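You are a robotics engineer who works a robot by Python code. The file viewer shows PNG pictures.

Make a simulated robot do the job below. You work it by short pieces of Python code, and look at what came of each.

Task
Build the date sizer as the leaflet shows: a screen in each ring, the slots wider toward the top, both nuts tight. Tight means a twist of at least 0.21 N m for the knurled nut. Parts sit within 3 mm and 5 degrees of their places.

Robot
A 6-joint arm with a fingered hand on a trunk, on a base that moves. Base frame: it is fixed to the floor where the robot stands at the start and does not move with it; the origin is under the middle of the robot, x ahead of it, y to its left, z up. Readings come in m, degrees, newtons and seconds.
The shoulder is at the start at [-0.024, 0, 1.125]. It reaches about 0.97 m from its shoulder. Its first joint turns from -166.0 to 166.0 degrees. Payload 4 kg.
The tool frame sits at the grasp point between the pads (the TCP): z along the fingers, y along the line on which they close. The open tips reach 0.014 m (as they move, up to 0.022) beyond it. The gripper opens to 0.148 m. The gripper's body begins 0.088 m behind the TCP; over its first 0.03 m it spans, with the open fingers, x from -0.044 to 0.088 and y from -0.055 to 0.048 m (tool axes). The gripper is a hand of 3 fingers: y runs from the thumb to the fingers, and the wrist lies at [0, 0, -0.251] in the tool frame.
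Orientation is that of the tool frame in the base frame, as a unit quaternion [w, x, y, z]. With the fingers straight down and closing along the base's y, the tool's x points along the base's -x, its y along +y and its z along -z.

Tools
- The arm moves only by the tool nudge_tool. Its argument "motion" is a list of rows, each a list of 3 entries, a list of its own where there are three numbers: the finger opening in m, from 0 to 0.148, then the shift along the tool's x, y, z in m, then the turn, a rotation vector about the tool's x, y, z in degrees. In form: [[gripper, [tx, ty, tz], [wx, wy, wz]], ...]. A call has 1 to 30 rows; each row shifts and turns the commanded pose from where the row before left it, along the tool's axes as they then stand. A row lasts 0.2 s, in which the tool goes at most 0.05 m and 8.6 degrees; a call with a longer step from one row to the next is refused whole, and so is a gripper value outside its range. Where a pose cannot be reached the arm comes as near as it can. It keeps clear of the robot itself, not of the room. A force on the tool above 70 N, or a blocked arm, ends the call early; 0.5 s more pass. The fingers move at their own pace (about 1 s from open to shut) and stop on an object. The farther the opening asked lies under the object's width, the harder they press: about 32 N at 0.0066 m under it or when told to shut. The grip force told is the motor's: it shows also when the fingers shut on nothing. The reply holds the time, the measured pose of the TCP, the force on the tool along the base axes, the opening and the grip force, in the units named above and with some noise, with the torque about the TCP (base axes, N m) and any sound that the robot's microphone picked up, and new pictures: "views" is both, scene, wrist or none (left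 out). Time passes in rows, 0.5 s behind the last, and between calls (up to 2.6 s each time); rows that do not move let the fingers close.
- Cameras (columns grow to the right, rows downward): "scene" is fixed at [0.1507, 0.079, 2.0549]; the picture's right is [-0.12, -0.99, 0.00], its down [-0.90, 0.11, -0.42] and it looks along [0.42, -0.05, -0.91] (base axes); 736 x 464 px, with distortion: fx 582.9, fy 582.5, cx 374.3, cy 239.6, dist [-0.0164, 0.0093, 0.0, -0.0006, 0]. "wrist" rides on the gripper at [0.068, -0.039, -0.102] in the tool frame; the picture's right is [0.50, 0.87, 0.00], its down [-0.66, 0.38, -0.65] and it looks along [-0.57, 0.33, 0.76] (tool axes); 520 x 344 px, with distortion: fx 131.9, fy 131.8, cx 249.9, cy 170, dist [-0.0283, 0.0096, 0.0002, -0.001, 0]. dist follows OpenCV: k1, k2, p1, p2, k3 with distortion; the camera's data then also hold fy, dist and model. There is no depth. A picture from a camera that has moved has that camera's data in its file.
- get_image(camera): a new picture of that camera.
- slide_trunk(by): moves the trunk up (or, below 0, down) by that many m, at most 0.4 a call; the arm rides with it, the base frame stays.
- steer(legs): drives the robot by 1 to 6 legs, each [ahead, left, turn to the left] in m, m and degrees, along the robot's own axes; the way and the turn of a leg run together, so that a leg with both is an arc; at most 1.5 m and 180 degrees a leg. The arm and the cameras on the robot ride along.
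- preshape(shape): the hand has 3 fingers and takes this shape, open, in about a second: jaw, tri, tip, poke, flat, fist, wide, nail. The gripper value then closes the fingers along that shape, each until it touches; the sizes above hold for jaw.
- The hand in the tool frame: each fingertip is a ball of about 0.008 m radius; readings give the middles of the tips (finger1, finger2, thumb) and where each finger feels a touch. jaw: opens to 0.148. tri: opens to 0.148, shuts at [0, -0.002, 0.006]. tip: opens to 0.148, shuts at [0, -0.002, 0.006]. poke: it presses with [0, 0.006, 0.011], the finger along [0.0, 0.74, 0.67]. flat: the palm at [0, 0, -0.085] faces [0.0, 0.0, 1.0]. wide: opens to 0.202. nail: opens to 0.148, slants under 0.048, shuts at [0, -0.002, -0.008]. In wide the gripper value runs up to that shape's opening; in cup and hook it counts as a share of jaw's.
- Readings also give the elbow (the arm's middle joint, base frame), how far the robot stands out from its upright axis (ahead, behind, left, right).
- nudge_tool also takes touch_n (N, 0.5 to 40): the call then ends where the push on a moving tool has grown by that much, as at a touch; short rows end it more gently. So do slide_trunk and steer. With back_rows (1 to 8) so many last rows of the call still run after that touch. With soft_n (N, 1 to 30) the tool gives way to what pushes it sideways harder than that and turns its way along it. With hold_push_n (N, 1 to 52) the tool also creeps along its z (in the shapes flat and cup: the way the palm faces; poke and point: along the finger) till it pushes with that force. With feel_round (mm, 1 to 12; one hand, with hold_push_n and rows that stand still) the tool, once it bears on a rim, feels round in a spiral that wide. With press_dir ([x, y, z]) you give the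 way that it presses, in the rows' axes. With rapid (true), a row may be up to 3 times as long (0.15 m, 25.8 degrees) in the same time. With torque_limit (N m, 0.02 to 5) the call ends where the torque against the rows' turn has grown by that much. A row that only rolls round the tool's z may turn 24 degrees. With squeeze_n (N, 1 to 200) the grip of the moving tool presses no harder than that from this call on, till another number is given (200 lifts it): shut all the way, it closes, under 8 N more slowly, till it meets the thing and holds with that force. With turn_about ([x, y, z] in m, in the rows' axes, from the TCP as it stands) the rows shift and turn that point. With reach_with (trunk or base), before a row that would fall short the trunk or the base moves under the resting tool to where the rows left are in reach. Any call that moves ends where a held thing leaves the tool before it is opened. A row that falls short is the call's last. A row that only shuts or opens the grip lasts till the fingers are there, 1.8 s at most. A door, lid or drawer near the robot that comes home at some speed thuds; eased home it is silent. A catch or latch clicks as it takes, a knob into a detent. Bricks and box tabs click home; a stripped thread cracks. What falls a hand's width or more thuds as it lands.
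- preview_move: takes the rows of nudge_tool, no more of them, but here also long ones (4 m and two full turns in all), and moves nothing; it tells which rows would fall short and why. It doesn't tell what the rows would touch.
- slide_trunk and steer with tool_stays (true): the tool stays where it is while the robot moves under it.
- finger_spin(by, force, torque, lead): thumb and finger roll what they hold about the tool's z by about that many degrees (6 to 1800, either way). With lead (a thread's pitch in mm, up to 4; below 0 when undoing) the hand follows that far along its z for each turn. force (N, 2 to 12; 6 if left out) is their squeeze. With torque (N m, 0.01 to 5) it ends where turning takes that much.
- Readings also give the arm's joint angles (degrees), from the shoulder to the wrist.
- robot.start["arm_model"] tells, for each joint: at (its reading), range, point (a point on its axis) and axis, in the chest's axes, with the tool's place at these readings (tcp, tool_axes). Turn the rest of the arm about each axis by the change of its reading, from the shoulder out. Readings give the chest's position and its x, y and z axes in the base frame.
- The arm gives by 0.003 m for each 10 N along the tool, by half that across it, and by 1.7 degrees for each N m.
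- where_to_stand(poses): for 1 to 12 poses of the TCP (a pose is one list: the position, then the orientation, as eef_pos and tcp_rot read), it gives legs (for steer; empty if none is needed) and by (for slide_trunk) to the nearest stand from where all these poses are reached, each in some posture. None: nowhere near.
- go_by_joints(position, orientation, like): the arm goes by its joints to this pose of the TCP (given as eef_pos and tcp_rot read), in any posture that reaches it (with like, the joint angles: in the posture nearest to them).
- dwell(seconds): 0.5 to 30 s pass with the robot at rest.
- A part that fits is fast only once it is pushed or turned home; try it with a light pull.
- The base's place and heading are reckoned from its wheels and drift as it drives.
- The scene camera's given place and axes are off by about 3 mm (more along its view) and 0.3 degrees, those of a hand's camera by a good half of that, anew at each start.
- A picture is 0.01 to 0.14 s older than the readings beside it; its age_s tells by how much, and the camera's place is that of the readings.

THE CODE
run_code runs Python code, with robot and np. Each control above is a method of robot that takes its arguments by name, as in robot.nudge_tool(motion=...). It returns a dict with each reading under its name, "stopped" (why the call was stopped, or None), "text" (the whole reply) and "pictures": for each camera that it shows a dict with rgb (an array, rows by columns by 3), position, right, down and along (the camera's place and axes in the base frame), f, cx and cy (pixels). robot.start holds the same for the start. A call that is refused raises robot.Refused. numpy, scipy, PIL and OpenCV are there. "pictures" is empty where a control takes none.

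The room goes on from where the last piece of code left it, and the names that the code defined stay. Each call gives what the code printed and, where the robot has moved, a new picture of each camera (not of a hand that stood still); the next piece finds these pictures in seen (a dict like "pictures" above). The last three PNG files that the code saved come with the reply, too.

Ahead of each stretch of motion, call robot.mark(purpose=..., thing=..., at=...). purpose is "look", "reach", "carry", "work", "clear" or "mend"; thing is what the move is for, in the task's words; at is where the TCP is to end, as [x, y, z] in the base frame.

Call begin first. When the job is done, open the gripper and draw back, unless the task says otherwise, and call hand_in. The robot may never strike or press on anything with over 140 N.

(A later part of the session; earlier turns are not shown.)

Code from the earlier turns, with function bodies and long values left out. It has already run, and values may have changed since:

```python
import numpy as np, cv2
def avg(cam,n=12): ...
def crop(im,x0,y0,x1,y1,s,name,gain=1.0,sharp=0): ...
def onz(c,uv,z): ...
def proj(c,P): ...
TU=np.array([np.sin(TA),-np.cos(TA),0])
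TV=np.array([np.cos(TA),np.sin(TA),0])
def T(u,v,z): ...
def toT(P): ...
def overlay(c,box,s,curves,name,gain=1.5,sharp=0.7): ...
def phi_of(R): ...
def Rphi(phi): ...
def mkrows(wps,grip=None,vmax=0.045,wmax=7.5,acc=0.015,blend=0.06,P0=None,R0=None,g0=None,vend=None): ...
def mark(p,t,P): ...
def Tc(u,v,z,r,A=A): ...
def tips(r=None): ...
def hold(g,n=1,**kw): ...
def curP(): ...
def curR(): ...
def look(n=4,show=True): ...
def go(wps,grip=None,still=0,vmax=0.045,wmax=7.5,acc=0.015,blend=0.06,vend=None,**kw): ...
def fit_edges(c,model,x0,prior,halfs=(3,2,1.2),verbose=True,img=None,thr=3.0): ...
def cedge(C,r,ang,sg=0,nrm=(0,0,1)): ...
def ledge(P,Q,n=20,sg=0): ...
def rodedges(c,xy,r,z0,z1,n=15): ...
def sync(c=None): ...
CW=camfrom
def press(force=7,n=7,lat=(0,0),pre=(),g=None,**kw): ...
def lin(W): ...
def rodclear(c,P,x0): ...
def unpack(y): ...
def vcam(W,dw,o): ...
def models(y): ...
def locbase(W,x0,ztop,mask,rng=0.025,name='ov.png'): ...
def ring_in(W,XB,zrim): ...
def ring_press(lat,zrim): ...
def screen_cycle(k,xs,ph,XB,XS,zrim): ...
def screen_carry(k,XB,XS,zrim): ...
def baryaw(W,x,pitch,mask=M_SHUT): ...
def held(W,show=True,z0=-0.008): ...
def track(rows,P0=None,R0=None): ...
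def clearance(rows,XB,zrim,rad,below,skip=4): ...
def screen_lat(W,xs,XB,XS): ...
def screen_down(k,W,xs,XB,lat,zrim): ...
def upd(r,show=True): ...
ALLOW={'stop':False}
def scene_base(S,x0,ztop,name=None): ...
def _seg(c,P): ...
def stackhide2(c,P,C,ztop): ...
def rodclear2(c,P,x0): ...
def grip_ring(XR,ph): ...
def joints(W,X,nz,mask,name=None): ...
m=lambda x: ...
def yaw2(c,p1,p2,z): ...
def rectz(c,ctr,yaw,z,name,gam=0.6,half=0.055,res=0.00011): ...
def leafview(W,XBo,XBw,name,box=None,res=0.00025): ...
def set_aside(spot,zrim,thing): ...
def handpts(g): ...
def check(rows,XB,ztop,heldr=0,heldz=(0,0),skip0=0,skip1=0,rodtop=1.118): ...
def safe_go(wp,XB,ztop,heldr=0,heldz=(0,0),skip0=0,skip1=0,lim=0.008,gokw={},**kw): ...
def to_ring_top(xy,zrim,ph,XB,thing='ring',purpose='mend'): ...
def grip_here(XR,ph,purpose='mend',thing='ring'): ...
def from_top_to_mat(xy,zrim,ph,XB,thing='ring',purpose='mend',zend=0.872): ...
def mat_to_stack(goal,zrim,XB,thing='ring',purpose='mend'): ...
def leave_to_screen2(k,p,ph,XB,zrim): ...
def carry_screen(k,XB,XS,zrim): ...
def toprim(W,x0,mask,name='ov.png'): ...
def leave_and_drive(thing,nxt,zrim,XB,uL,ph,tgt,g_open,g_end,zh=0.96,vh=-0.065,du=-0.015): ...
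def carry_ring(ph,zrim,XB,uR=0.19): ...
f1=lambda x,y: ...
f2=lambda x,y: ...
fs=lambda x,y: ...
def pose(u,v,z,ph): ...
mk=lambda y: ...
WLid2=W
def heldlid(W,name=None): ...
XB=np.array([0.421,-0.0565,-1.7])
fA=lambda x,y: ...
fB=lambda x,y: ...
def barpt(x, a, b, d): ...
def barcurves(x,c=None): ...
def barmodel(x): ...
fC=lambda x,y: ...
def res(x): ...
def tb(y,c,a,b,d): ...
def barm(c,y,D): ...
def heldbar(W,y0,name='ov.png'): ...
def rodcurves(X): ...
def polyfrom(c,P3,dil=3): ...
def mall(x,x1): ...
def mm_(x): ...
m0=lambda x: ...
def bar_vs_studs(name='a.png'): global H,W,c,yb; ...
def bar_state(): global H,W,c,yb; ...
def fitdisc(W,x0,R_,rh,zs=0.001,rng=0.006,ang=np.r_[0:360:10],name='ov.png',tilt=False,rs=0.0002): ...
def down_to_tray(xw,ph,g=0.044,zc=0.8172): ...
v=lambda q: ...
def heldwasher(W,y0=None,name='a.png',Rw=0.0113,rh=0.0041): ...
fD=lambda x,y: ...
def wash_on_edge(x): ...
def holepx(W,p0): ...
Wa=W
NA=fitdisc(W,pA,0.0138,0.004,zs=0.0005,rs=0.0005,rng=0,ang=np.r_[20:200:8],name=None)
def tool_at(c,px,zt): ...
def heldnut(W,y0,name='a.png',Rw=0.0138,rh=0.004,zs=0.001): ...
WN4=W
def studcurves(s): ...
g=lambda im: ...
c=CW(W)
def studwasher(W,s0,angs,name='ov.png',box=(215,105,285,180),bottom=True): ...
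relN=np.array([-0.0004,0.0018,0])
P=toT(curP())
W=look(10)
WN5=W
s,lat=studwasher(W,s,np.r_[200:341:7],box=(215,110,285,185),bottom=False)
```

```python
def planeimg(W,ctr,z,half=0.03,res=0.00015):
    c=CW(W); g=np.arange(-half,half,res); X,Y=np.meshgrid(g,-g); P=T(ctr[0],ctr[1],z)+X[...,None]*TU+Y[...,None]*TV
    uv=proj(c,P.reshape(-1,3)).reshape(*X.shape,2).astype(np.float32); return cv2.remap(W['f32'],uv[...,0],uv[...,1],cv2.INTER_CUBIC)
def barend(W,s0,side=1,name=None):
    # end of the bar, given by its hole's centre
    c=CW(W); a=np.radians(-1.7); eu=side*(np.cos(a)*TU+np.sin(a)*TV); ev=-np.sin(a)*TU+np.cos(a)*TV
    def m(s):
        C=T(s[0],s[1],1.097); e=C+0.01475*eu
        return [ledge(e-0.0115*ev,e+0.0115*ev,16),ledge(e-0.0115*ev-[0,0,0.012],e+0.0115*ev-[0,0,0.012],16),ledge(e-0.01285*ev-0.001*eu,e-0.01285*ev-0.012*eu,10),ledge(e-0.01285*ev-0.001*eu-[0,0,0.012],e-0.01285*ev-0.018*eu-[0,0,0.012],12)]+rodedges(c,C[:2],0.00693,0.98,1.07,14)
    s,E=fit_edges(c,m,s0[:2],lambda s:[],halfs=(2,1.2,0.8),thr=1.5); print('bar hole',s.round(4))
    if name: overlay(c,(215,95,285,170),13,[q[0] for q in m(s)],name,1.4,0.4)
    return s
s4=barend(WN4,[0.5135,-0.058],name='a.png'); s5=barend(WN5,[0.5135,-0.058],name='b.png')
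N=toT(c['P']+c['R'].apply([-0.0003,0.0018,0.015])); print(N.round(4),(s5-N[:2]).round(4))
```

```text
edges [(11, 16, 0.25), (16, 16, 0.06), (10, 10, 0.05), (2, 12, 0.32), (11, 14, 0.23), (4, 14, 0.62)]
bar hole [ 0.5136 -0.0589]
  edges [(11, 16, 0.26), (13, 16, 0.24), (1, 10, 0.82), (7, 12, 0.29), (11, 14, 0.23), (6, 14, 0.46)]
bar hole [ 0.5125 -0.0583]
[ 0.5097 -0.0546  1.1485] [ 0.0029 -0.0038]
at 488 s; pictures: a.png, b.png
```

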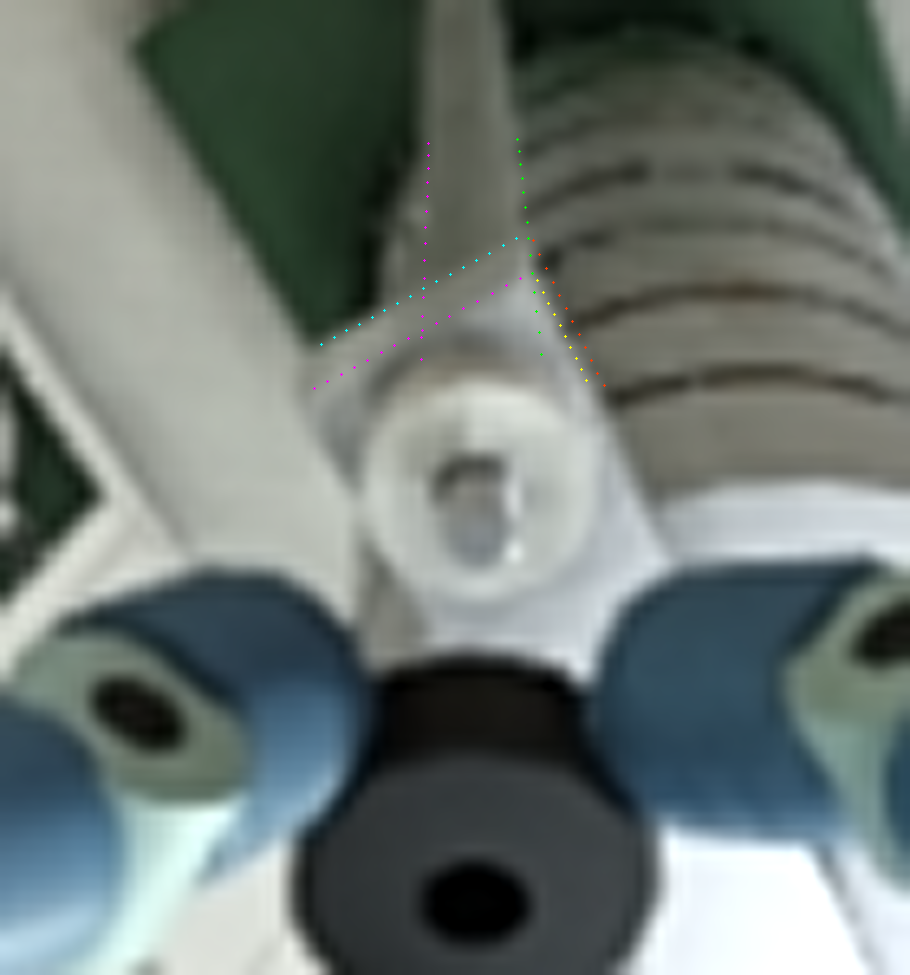

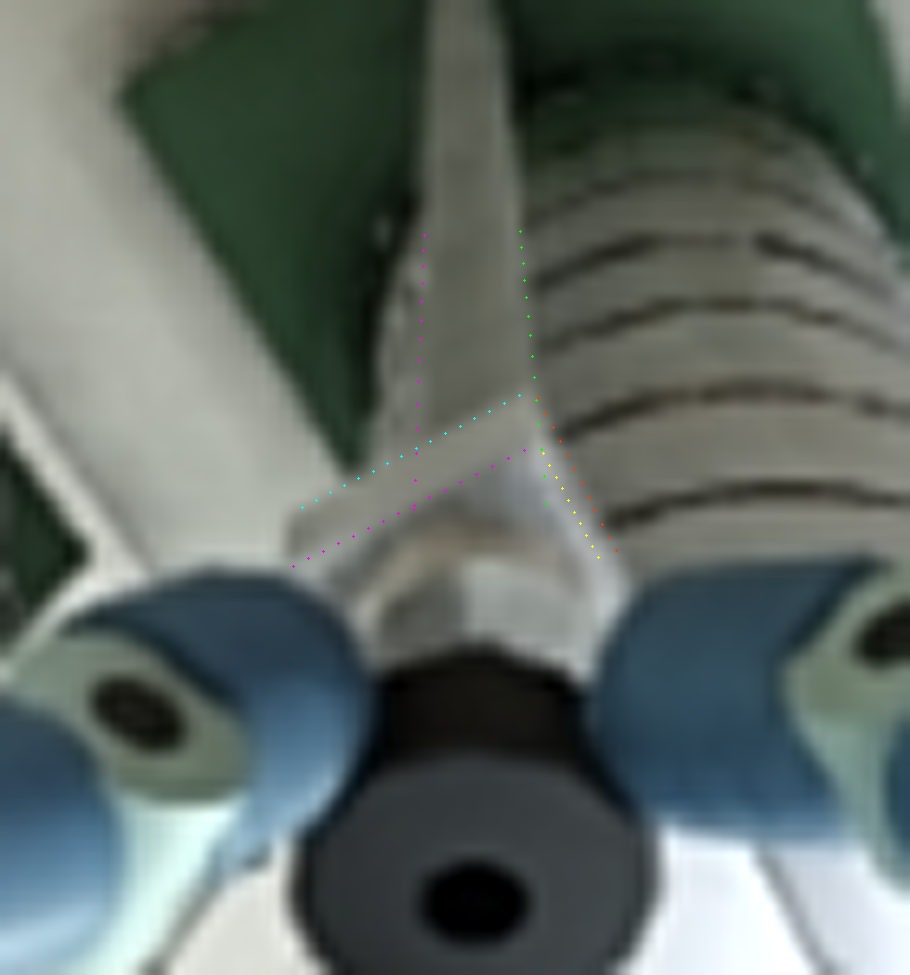

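```python
P=toT(curP()); mark('work','knurled nut',T(P[0]-0.0003,P[1]-0.0008,1.13))
r=press(2.5,6,(-0.0003,-0.0008),pre=(0.0,),g=0.0); print(np.round(r['fingertips'],4).tolist())
W=look(10); WN6=W; yn=heldnut(W,np.r_[relN[:2],0.0001,0,0],name='a.png',zs=0.0007); s6=barend(W,s5); c=CW(W); N=toT(c['P']+c['R'].apply([yn[0],yn[1],0.015])); print(N.round(4),(s6-N[:2]).round(4))
```

```text
t 489.3 stop None | T [ 0.5142 -0.0577  1.1295] phi 60.1 tilt [0.23 0.02] F [-0.2, -0.1, 0.2] M [0.01, -0.03, 0.02] gap 0.0218 grip 5.3
    mean force [-0.1, -0.16, -0.28]
    touch [[0.0103, 0.0093, 0.005], [-0.0143, 0.0095, 0.006], [-0.0009, -0.0115, 0.0057]]
   F uv [ 0.11 -0.15 -0.28] M uv [ 0.03 -0.  ]
[[0.0164, 0.0102, 0.005], [-0.018, 0.0122, 0.0055], [-0.0005, -0.0173, 0.0057]]
settled T [ 0.5142 -0.0577  1.1295] phi 60.1 tilt [ 0.24 -0.19]
  edges [(24, 24, 0.24), (31, 38, 0.08), (9, 9, 0.11)]
nut in tool [-0.0011  0.0022  0.0017  0.2421  0.5819]
  edges [(12, 16, 0.2), (16, 16, 0.09), (8, 10, 0.25), (2, 12, 0.51), (12, 14, 0.2), (7, 14, 0.2)]
bar hole [ 0.512  -0.0593]
[ 0.5118 -0.0579  1.1145] [ 0.0002 -0.0014]
at 489 s; pictures: scene, wrist, a.png
```

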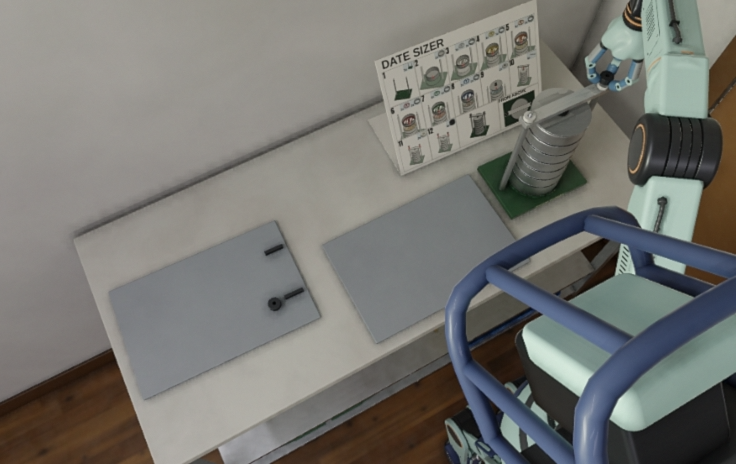

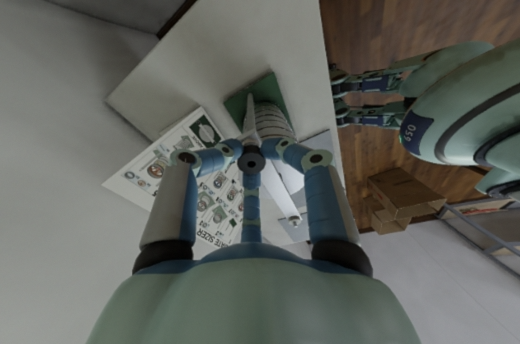

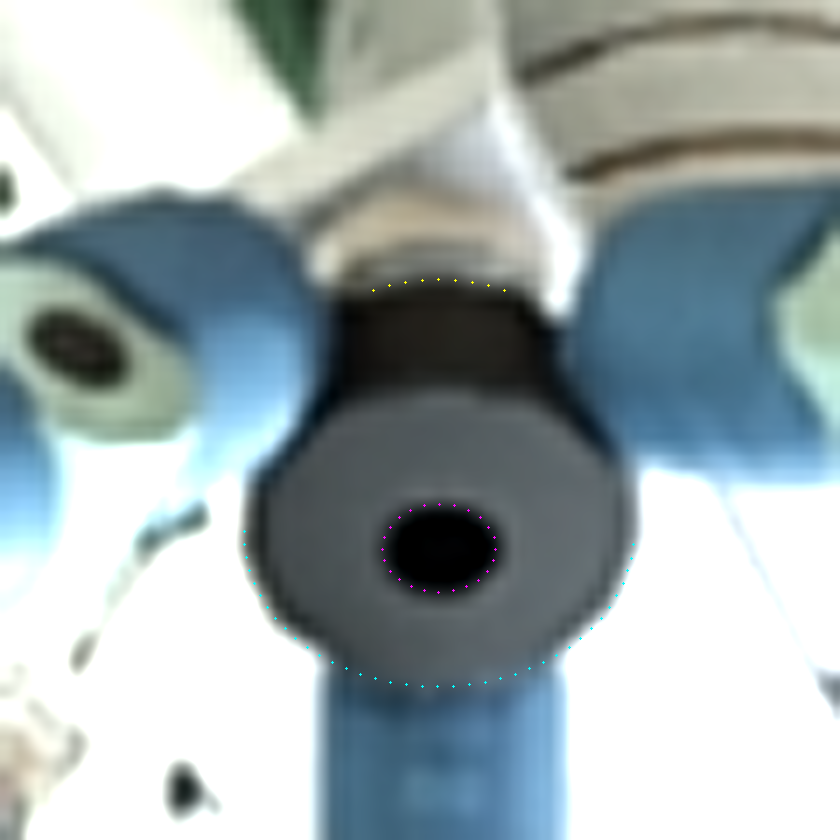

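```python
r=press(2.5,6,(0.0,-0.0003),pre=(0.001,),g=0.0); print(np.round(r['fingertips'],4).tolist())
W=look(10); WN6=W; yn=heldnut(W,np.r_[relN[:2],0.0001,0,0],name='a.png',zs=0.0007); s6=barend(W,s5); c=CW(W); N=toT(c['P']+c['R'].apply([yn[0],yn[1],0.015])); print(N.round(4),(s6-N[:2]).round(4))
```

```text
t 490.9 stop None | T [ 0.5143 -0.0576  1.129 ] phi 60.1 tilt [0.23 0.02] F [0.8, -0.6, 2.7] M [0.02, -0.05, 0.02] gap 0.0214 grip 7.8
    mean force [0.66, -0.49, 3.02]
    touch [[0.0108, 0.0096, 0.005], [-0.0138, 0.0093, 0.0066], [-0.0011, -0.0106, 0.0066]]
   F uv [0.7  0.44 3.02] M uv [0.05 0.  ]
[[0.0164, 0.0102, 0.005], [-0.018, 0.0122, 0.0055], [-0.0005, -0.0173, 0.0057]]
settled T [ 0.5143 -0.0576  1.129 ] phi 60.1 tilt [ 0.44 -0.1 ]
  edges [(24, 24, 0.3), (34, 38, 0.1), (9, 9, 0.09)]
nut in tool [-0.0012  0.0023  0.0012  0.1206  0.3846]
  edges [(13, 16, 0.21), (15, 16, 0.09), (9, 10, 0.25), (2, 12, 0.6), (12, 14, 0.23), (4, 14, 0.27)]
bar hole [ 0.512  -0.0592]
[ 0.5119 -0.0578  1.114 ] [ 0.0002 -0.0014]
at 491 s; pictures: scene, wrist, a.png
```

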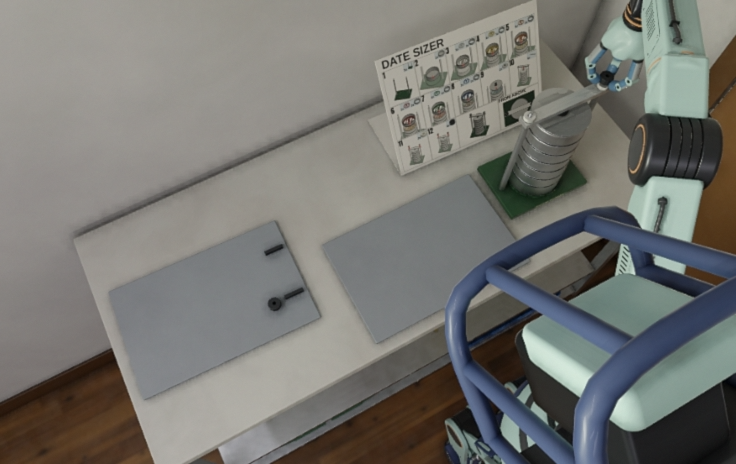

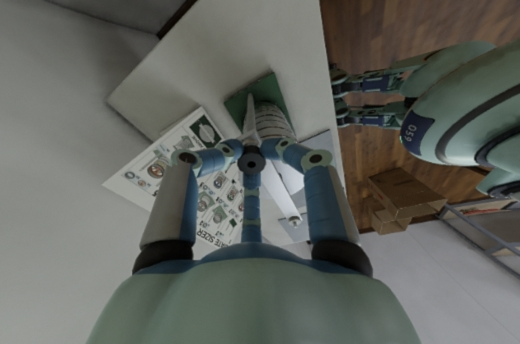

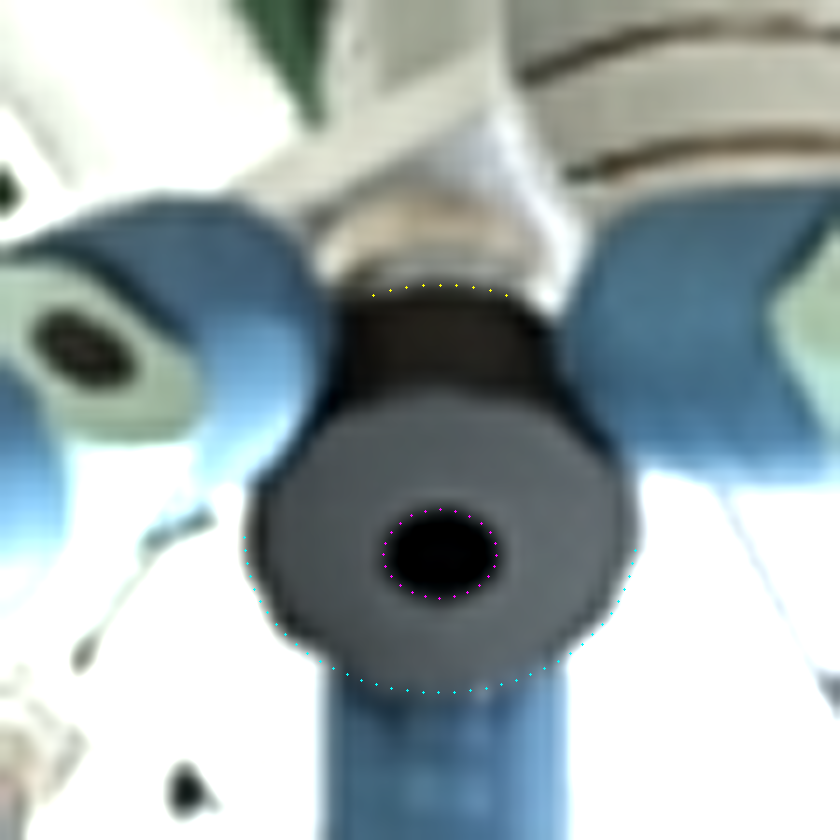

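```python
P0=toT(curP()); mark('work','knurled nut',T(P0[0],P0[1],P0[2]-0.001))
st=[8,14]+[20]*13+[14,8]; print(sum(st))
ALLOW['stop']=True
try: r=upd(robot.nudge_tool(motion=[[0.0,[0,0,0],[0,0,a]] for a in st],hold_push_n=3,torque_limit=0.15,turn_about=[-0.0008,0.0019,0.01]))
finally: ALLOW['stop']=False
print(r['text'])
W=look(10); WN7=W; yn=heldnut(W,np.r_[relN[:2],0.0001,0,0],name=None,zs=0.0007); c=CW(W); print(toT(c['P']+c['R'].apply(yn[:3])).round(4)); crop(W['f32'],205,105,295,190,10,'a.png',1.8,0.4)
```

```text
304
t 494.8 stop None | T [ 0.5148 -0.0559  1.1271] phi 116.2 tilt [0. 0.] F [2.8, -0.7, 2.6] M [0.03, 0.0, 0.05] gap 0.0231 grip 8.1
    touch [[0.0097, 0.0084, 0.0048], [-0.0132, 0.0085, 0.0056], [-0.0011, -0.0117, 0.0059]]
time: 494.8
eef_pos: [0.8858, -0.4997, 1.1271]
tcp_rot: [0.0, 0.807, -0.591, 0.0]
contact_force: [2.8, -0.7, 2.6]
moment: [0.03, 0.0, 0.05]
finger_gap: 0.0231
grasp_force: 8.1
shape: tip
fingertips: [[0.0164, 0.0102, 0.005], [-0.0177, 0.0109, 0.005], [-0.0005, -0.0173, 0.0057]]
touch: [[0.0097, 0.0084, 0.0048], [-0.0132, 0.0085, 0.0056], [-0.0011, -0.0117, 0.0059]]
joint angles: [38.0, 37.4, 0.0, 51.7, 4.7, 85.0, 145.0]
elbow: [0.5525, -0.3967, 1.3711]
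joints allow a turn about the tool's z of: [20.0, -310.0]
trunk travel left (down, up): [-0.275, 0.042]
robot x, y, heading: [0.2993, -0.3258, 20.5]
stands out: [0.551, 0.278, 0.335, 0.467]
chest position: [0.2482, -0.3427, 1.13]
chest axes: [[0.9271, 0.3508, -0.1323], [-0.3538, 0.9353, 0.0002], [0.1238, 0.0467, 0.9912]]
settled T [ 0.5148 -0.0559  1.1271] phi 116.1 tilt [ 0.02 -0.01]
  edges [(24, 24, 0.19), (33, 38, 0.19), (3, 9, 0.1)]
nut in tool [-0.0003  0.0015  0.0001  0.5609  0.688 ]
[ 0.5144 -0.0574  1.127 ]
at 495 s; pictures: scene, wrist, a.png
```

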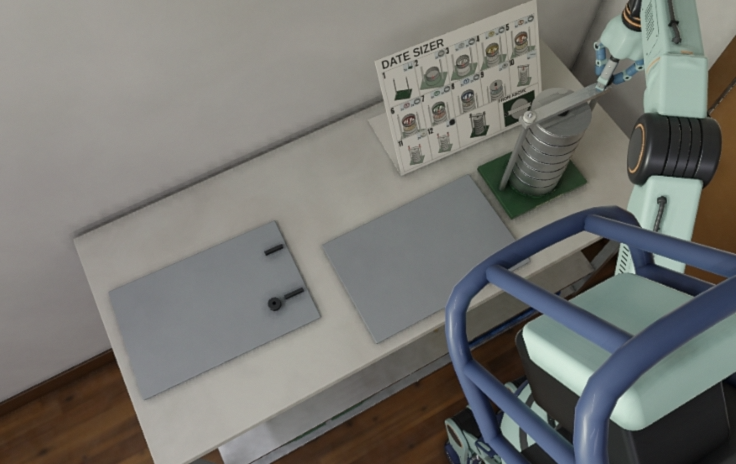

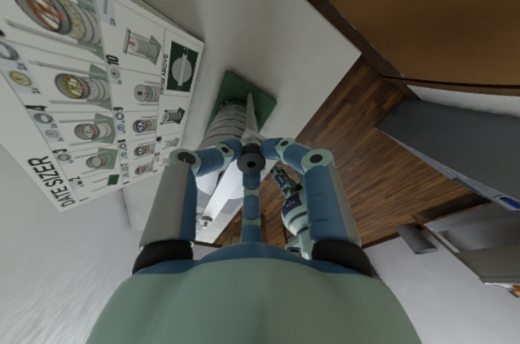

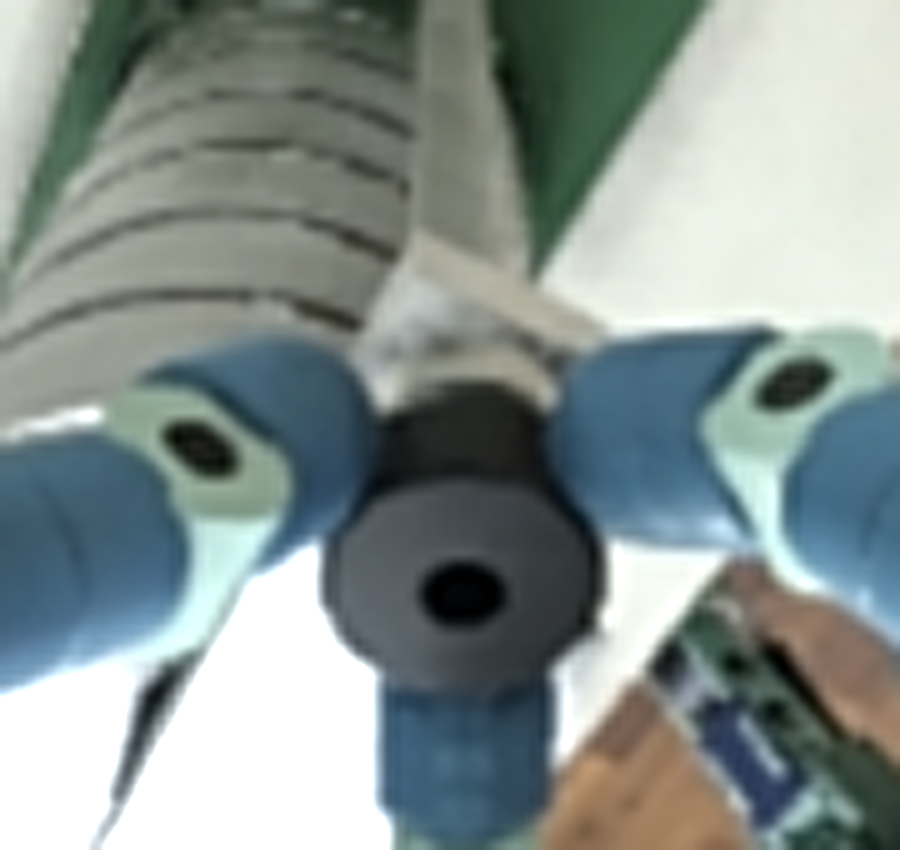

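```python
sync(); R=curR(); v=lambda q:[float(a) for a in R.inv().apply(q)]
r=upd(robot.nudge_tool(motion=[[0.0,v([0.0008,-0.0002,0.001]),[0,0,0]],[0.0,v([0,0,0.001]),[0,0,0]]]+[[0.0,[0,0,0],[0,0,0]]]*3))
W=look(10); yn=heldnut(W,np.r_[relN[:2],0.0001,0,0],name=None,zs=0.0007)
```

```text
t 495.9 stop None | T [ 0.514  -0.0533  1.1265] phi 116.3 tilt [0. 0.] F [0.4, 0.3, -2.3] M [0.01, -0.03, 0.03] gap 0.0226 grip 5.4
    mean force [0.42, -0.05, -1.28]
    touch [[0.0092, 0.0087, 0.0052], [-0.0134, 0.0093, 0.0045], [-0.0011, -0.0116, 0.0058]]
settled T [ 0.514  -0.0533  1.1265] phi 116.2 tilt [-0.06 -0.02]
  edges [(24, 24, 0.29), (32, 38, 0.15), (3, 9, 0.1)]
nut in tool [-0.0005  0.002   0.0006  0.556   0.8555]
at 496 s; pictures: scene, wrist
```

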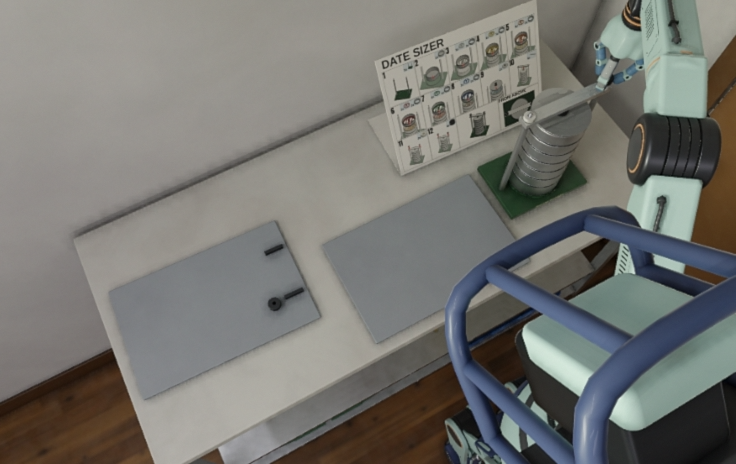

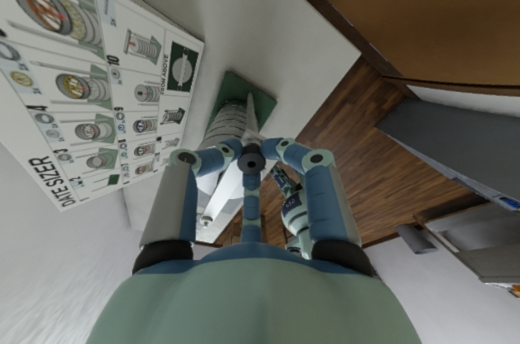

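```python
P=toT(curP()); mark('work','knurled nut',T(P[0],P[1],P[2]-0.004))
ALLOW['stop']=True
try: r=upd(robot.finger_spin(by=720,lead=1.25,torque=0.3))
finally: ALLOW['stop']=False
print(r['text'])
W=look(10); WN8=W; crop(W['f32'],205,105,295,190,10,'a.png',1.8,0.4)
```

```text
t 541.1 stop None | T [ 0.5138 -0.0563  1.1236] phi 115.8 tilt [-0.64 -0.27] F [0.8, 0.5, 0.0] M [-0.01, -0.01, 0.03] gap 0.0319 grip 0.0
    mean force [-0.22, 0.13, -0.06]
    fingers rolled 720.0
    strokes 5
time: 541.1
eef_pos: [0.885, -0.4989, 1.1236]
tcp_rot: [-0.001, 0.805, -0.594, -0.006]
contact_force: [0.8, 0.5, 0.0]
mean force: [-0.22, 0.13, -0.06]
moment: [-0.01, -0.01, 0.03]
finger_gap: 0.0319
grasp_force: 0.0
shape: tip
fingertips: [[0.0194, 0.011, 0.0066], [-0.0205, 0.0112, 0.0056], [0.0007, -0.0223, 0.0066]]
joint angles: [38.1, 37.5, 0.0, 52.0, 5.1, 85.1, 145.3]
elbow: [0.5522, -0.397, 1.3678]
trunk travel left (down, up): [-0.275, 0.042]
robot x, y, heading: [0.2993, -0.3257, 20.5]
stands out: [0.554, 0.278, 0.335, 0.468]
chest position: [0.248, -0.3425, 1.13]
chest axes: [[0.9271, 0.3508, -0.1322], [-0.3539, 0.9353, 0.0], [0.1237, 0.0468, 0.9912]]
fingers rolled: 720.0
strokes: 5
settled T [ 0.5138 -0.0563  1.1236] phi 115.6 tilt [-0.68 -0.08]
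at 541 s; pictures: scene, wrist, a.png
```

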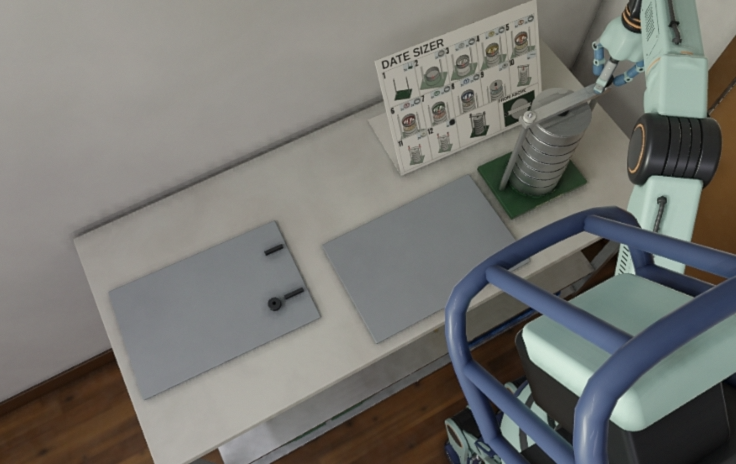

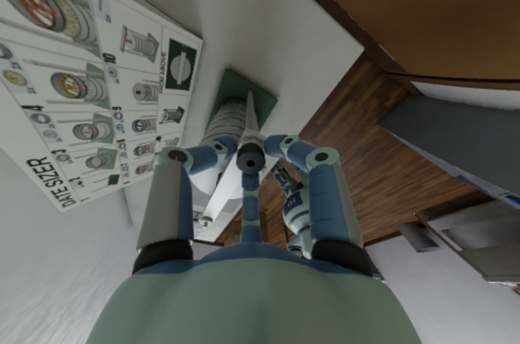

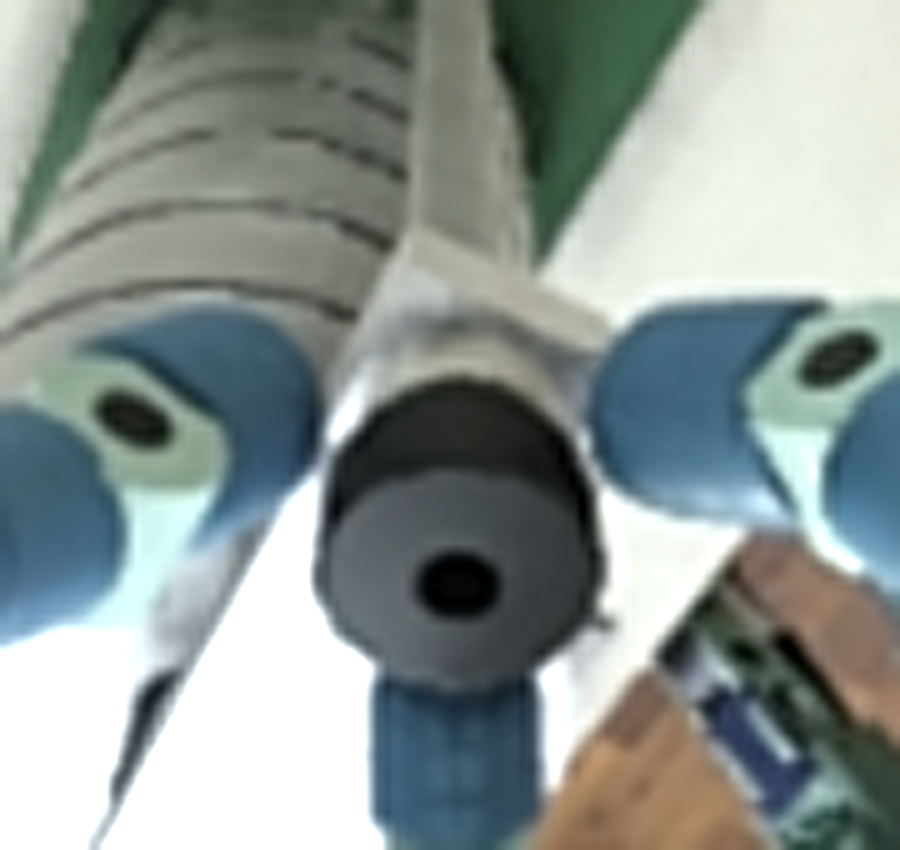

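```python
def barend2(W,s0,side=1,name=None,box=(205,100,295,190)):
    c=CW(W); a=np.radians(-1.7); eu=side*(np.cos(a)*TU+np.sin(a)*TV); ev=-np.sin(a)*TU+np.cos(a)*TV
    cam=np.array(c['position'])-T(s0[0],s0[1],1.097); sv=np.sign(cam@ev); dz=np.array([0,0,0.012])
    def m(s):
        C=T(s[0],s[1],1.097); e=C+0.01475*eu; out=[]
        if cam@eu>0.02: out+=[ledge(e-0.0115*ev,e+0.0115*ev,16),ledge(e-0.0115*ev-dz,e+0.0115*ev-dz,16)]
        o=sv*0.01285*ev
        if abs(cam@ev)>0.016: out+=[ledge(e+o-0.001*eu-dz,e+o-0.018*eu-dz,12)]
        return out+rodedges(c,C[:2],0.00693,0.98,1.065,14)
    s,E=fit_edges(c,m,s0[:2],lambda s:[],halfs=(2.5,1.5,0.8),thr=1.5)
    if name: overlay(c,box,10,[q[0] for q in m(s)],name,1.4,0.4)
    return s
def nutheight(W,s0,px,side=1,name=None):
    c=CW(W); s=barend2(W,s0,side,name); g=W['f32'].mean(2); G=cv2.resize(g,None,fx=4,fy=4,interpolation=cv2.INTER_CUBIC); p=(np.array(px)+0.5)*4-0.5
    for it in range(4):
        Y,X=np.mgrid[int(p[1])-28:int(p[1])+29,int(p[0])-28:int(p[0])+29]; d=np.hypot(X-p[0],(Y-p[1])*1.25); v_=G[Y,X]
        hi=np.median(v_[(d>23)&(d<28)]); lo=np.median(v_[d<10]); w_=np.clip(((hi-v_)/(hi-lo)-0.3)/0.4,0,1)*(d<24); p=np.array([(w_*X).sum(),(w_*Y).sum()])/w_.sum()
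    p=(p+0.5)/4-0.5; zs=np.arange(1.11,1.14,0.00005); A=T(s[0],s[1],0); uv=proj(c,np.c_[np.full(len(zs),A[0]),np.full(len(zs),A[1]),zs]); d=np.linalg.norm(uv-p,axis=1); i=d.argmin()
    print('axis',s.round(4),'hole px',p.round(2),'nut top',round(zs[i],4),'miss px',round(d[i],2),'TCP z',round(toT(c['P'])[2],4)); return zs[i],s
nutheight(WN6,[0.512,-0.059],(251,164)); nutheight(WN7,[0.5135,-0.057],(250.6,164),name='a.png'); nutheight(WN8,[0.5135,-0.057],(250.3,163),name='b.png');
```

```text
edges [(11, 16, 0.12), (15, 16, 0.12), (8, 12, 0.39), (12, 14, 0.2), (4, 14, 0.3)]
axis [ 0.512  -0.0585] hole px [250.97 164.14] nut top 1.1286 miss px 0.47 TCP z 1.129
  edges [(12, 16, 0.15), (15, 16, 0.06), (12, 12, 0.06), (1, 14, 0.05), (11, 14, 0.23)]
axis [ 0.5144 -0.057 ] hole px [251.01 164.01] nut top 1.1275 miss px 0.66 TCP z 1.1271
  edges [(12, 16, 0.1), (13, 16, 0.1), (12, 12, 0.01), (3, 14, 0.4), (11, 14, 0.1)]
axis [ 0.5151 -0.056 ] hole px [250.53 163.11] nut top 1.1253 miss px 0.77 TCP z 1.1236
at 541 s; pictures: a.png, b.png
```

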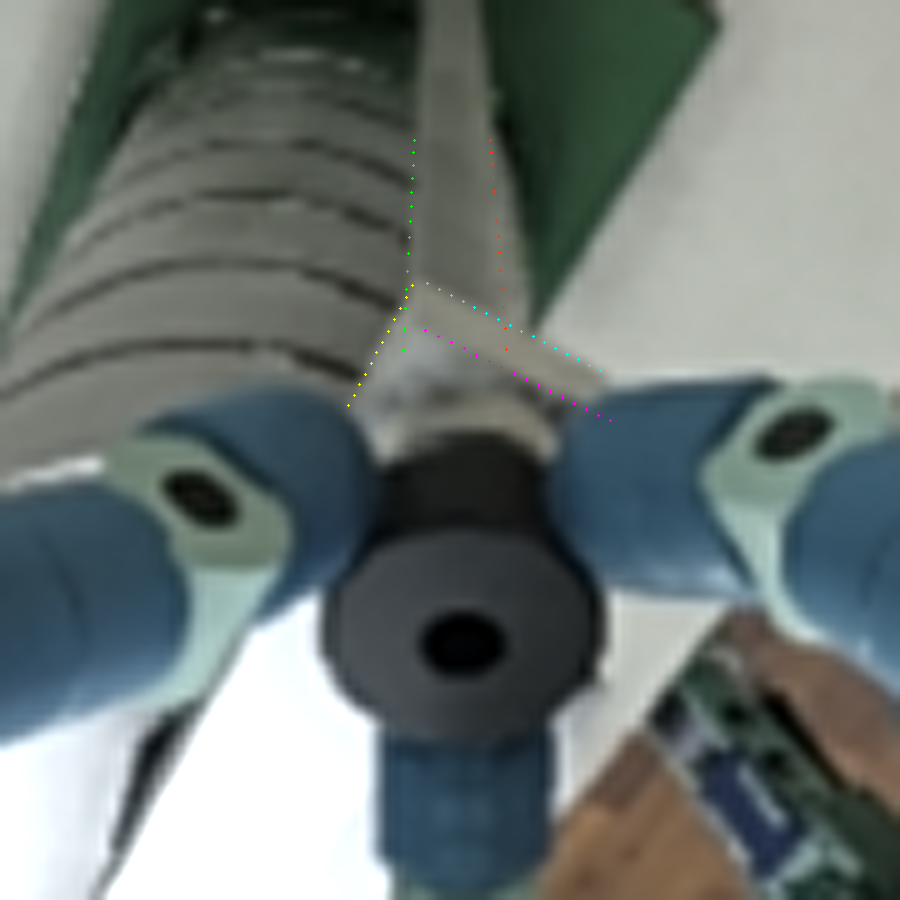

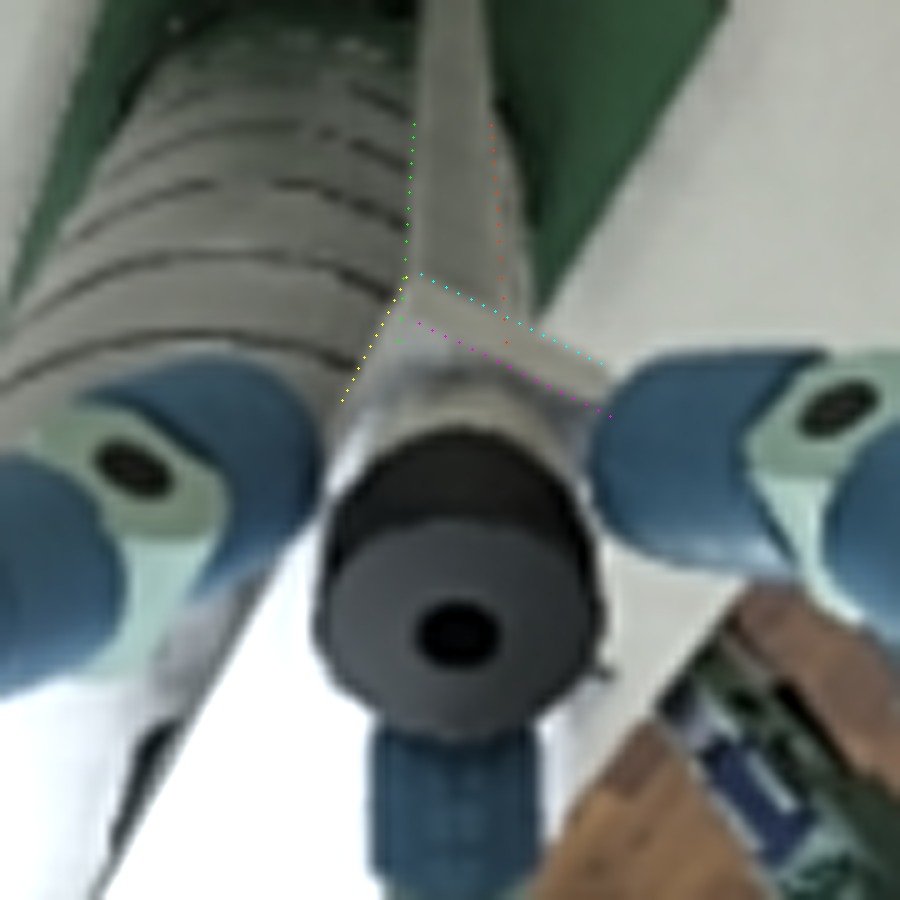

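```python
P=toT(curP()); mark('work','knurled nut',T(P[0],P[1],P[2]-0.004))
ALLOW['stop']=True
try: r=upd(robot.finger_spin(by=1800,lead=1.25,torque=0.3))
finally: ALLOW['stop']=False
print(r['text'])
W=look(10); WN9=W; crop(W['f32'],205,105,295,190,10,'a.png',1.8,0.4)
```

```text
t 604.6 stop the twist at the wrist rose to the torque asked for | T [ 0.5125 -0.0582  1.12  ] phi -149.8 tilt [-1.07 -0.73] F [0.6, -0.4, 0.1] M [-0.04, 0.02, 0.01] gap 0.0366 grip 0.0
    mean force [-0.75, 0.1, -0.1]
    fingers rolled 658.0
    strokes 7
time: 604.6
eef_pos: [0.8828, -0.4984, 1.12]
tcp_rot: [-0.008, 0.982, 0.187, -0.008]
contact_force: [0.6, -0.4, 0.1]
mean force: [-0.75, 0.1, -0.1]
moment: [-0.04, 0.02, 0.01]
finger_gap: 0.0366
grasp_force: 0.0
shape: tip
fingertips: [[0.0234, 0.012, 0.006], [-0.0222, 0.0133, 0.006], [-0.0002, -0.0249, 0.0059]]
joint angles: [38.1, 38.4, 0.0, 51.1, 5.1, 85.9, 50.9]
elbow: [0.5598, -0.3988, 1.3645]
trunk travel left (down, up): [-0.275, 0.042]
robot x, y, heading: [0.2993, -0.3257, 20.5]
stands out: [0.583, 0.278, 0.335, 0.43]
chest position: [0.248, -0.3425, 1.13]
chest axes: [[0.9271, 0.3508, -0.1322], [-0.3539, 0.9353, 0.0], [0.1237, 0.0468, 0.9912]]
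fingers rolled: 658.0
strokes: 7
stopped: the twist at the wrist rose to the torque asked for
settled T [ 0.5125 -0.0582  1.12  ] phi -149.8 tilt [-1.18 -0.89]
at 605 s; pictures: scene, wrist, a.png
```

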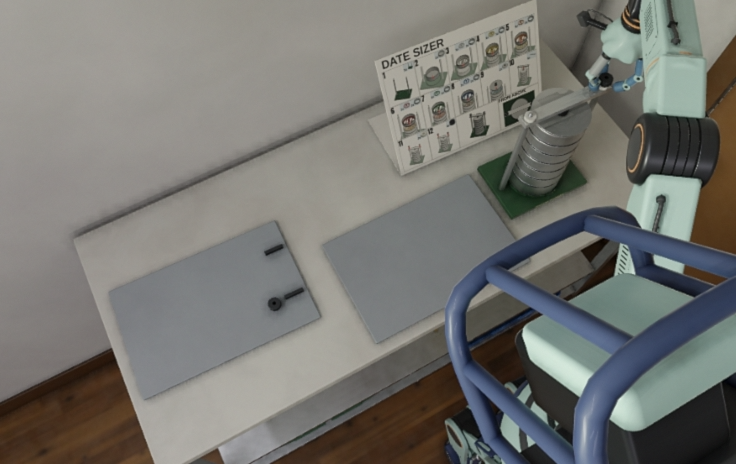

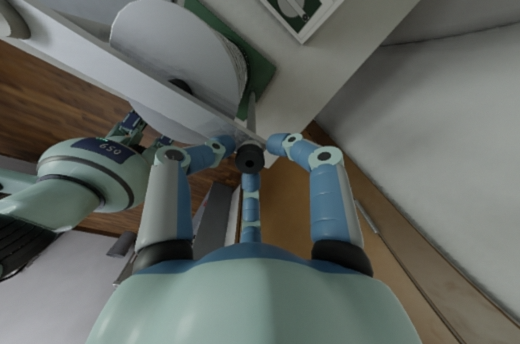

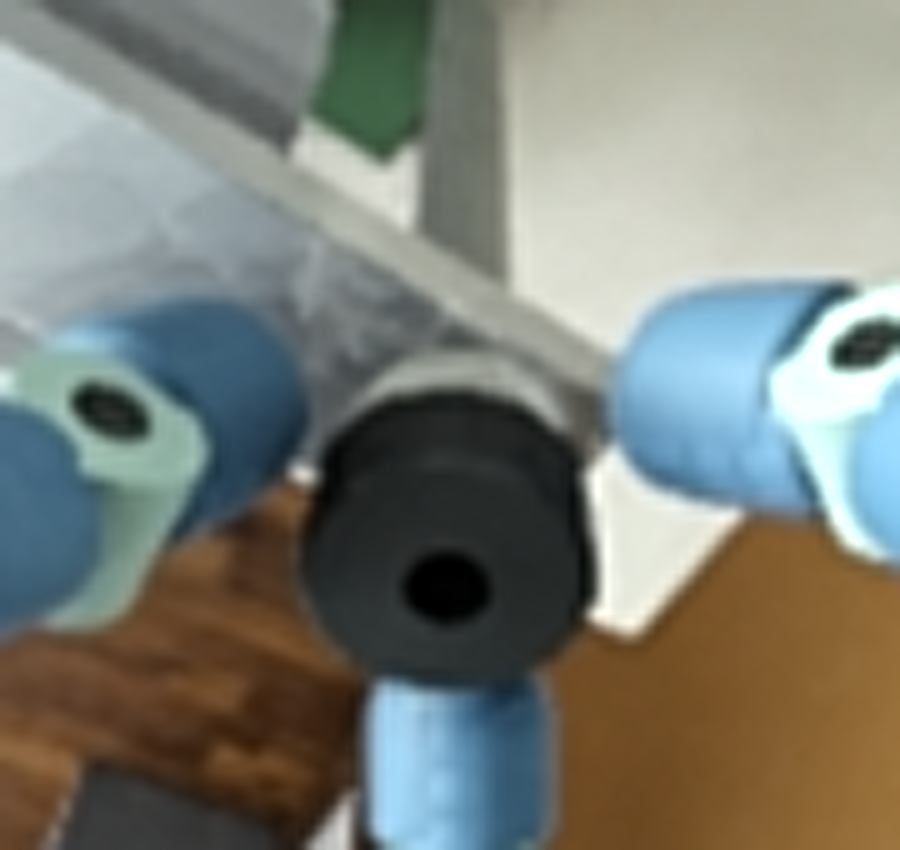

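```python
c=CW(W); S=avg('scene',10); print('base',scene_base(S,np.array([0.4122,-0.0542,-1.65]),1.063).round(4))
cn=tool_at(c,(249.2,163.3),toT(curP())[2]-1.123); print('nut in tool',cn.round(4))
def twist_check(cn,lim=0.28):
    mark('work','knurled nut',curP())
    r=hold(0.0,3,squeeze_n=22); print(tips()[0].round(4)); ph0=phi_of(curR())
    ALLOW['stop']=True
    try: r=upd(robot.nudge_tool(motion=[[0.0,[0,0,0],[0,0,1.5]]]*24,torque_limit=lim,turn_about=[float(cn[0]),float(cn[1]),0.006]))
    finally: ALLOW['stop']=False
    Ms=[np.array(r['moment'])]
    for i in range(3): r=upd(robot.dwell(seconds=0.5),False); Ms.append(np.array(r['moment']))
    print('moments z',[m_[2] for m_ in Ms],'mean force',r.get('mean force'),'tips',np.round(r['fingertips'],4).tolist(),'grip',r['grasp_force']); sync(); print('wrist turned',round(ph0-phi_of(curR()),1))
twist_check(cn-[0.001,0,0])
W=look(10); WN10=W; crop(W['f32'],205,105,295,190,10,'a.png',1.8,0.4)
```

```text
base [ 0.4123 -0.0541 -1.5754]
nut in tool [ 0.0017 -0.0014 -0.003 ]
t 606.0 stop None | T [ 0.5131 -0.0573  1.1195] phi -149.8 tilt [-1.2  -0.82] F [-0.8, -0.1, 0.1] M [-0.03, 0.0, 0.03] gap 0.0247 grip 15.3
    mean force [-0.39, -0.22, 0.13]
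    touch [[0.0123, 0.0059, 0.0064], [-0.0119, 0.0071, 0.0051], [0.0014, -0.0151, 0.0058]]
[ 0.0005 -0.0011  0.0191]
t 609.0 stop stopped in row 9: the torque grew by the amount asked; the commanded pose is now the measured one | T [ 0.5115 -0.0591  1.1192] phi -161.1 tilt [-1.12 -0.99] F [-1.9, 0.6, 0.0] M [0.0, -0.07, 0.3] gap 0.0241 grip 21.7
    touch [[0.0141, 0.006, 0.006], [-0.0087, 0.0076, 0.0046], [0.0032, -0.0147, 0.0046]]
    stopped in row 9 the torque grew by the amount asked; the commanded pose is now the measured one
moments z [np.float64(0.3), np.float64(0.34), np.float64(0.36), np.float64(0.4)] mean force [-0.63, -0.32, -0.25] tips [[0.018, 0.0081, 0.0059], [-0.0137, 0.0103, 0.0055], [-0.0007, -0.0189, 0.0059]] grip 22.0
wrist turned 11.2
settled T [ 0.5116 -0.0589  1.1192] phi -161.1 tilt [-1.22 -0.83]
at 611 s; pictures: scene, wrist, a.png
```

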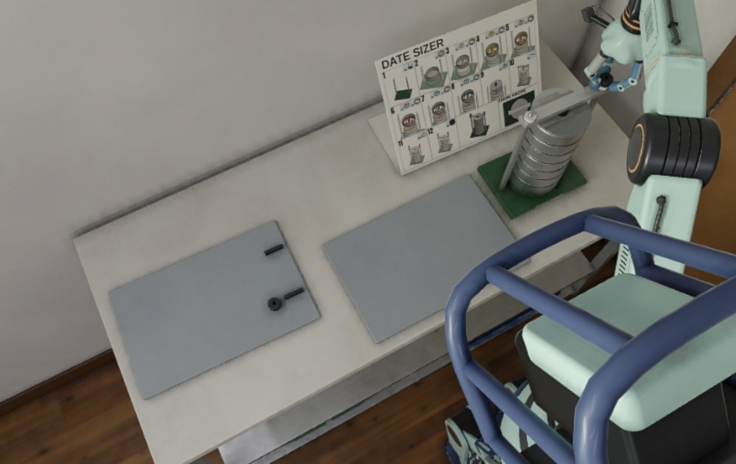

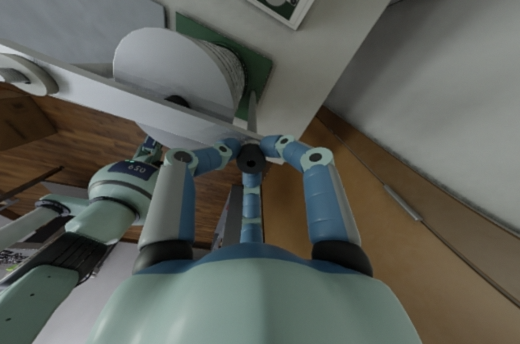

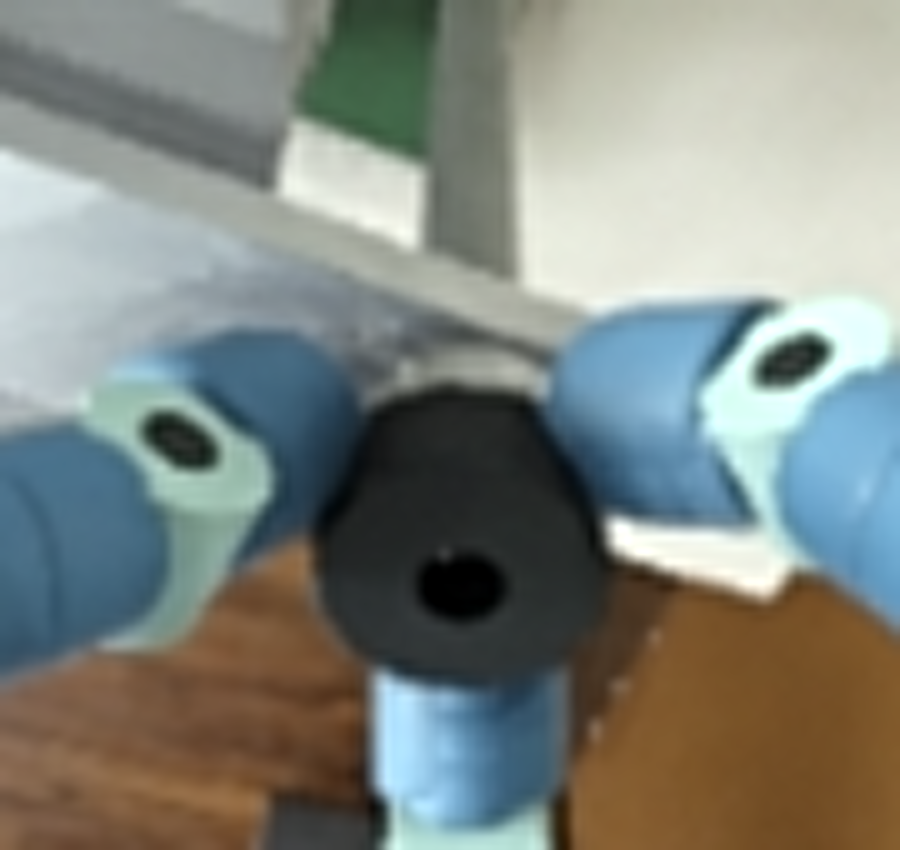

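```python
P=toT(curP()); mark('clear','knurled nut',T(P[0],P[1],1.165))
r=hold(0.046,squeeze_n=8); assert abs(r['contact_force'][2])<3 and not r.get('touch')
ph=-20; tg=toT(T(NA[0],NA[1],0)-Rphi(ph).apply([0.0008,-0.0015,0]))
mark('reach','knurled nut',T(tg[0],tg[1],0.826))
wp=[(T(P[0],P[1],1.165),-159,0.046),(T(0.26,P[1]-0.01,1.16),-118,0.046),(T(tg[0]+0.012,tg[1]-0.003,0.90),ph,0.046),(T(tg[0],tg[1],0.855),ph,0.046)]
rows=mkrows(wp,grip=0.046,blend=0.025,acc=0.012,vend=0.005); print(robot.preview_move(motion=rows[:30])['text'])
r=safe_go(wp,XB,1.097,grip=0.046,blend=0.025,acc=0.012,vend=0.005,skip0=2,lim=0.008)
W=look(8); WM1=W; NA2=fitdisc(W,[NA[0],NA[1],0.825],0.0136,0.004,zs=0.0003,rs=0.0005,rng=0.012,ang=np.r_[-15:165:8])
```

```text
t 611.8 stop None | T [ 0.5116 -0.0588  1.1193] phi -161.7 tilt [-1.24 -0.95] F [0.7, -0.3, 0.5] M [0.01, -0.04, -0.02] gap 0.0462 grip 0.0
    mean force [-0.24, -0.13, 0.07]
every row is in reach
fingertips at the last pose, as now bent (base frame): [[0.593, 0.268, 0.849], [0.64, 0.243, 0.849], [0.593, 0.214, 0.849]]
rows 25 clearance {'rod': 0.0145, 'stack': 0.0433}
t 617.2 stop None | T [-0.2775 -0.0507  0.8563] phi -20.1 tilt [ 0.05 -0.32] F [0.5, -0.6, 0.4] M [0.02, 0.0, -0.01] gap 0.0468 grip 0.1
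settled T [-0.2775 -0.0507  0.8563] phi -20.2 tilt [-0.03 -0.18]
  edges [(23, 23, 0.1), (18, 18, 0.1)]
disc [-0.2795 -0.0548  0.825   0.0137  0.004 ] rel tool [ 0.0041 -0.0018  0.0313]
at 617 s; pictures: scene, wrist, ov.png
```

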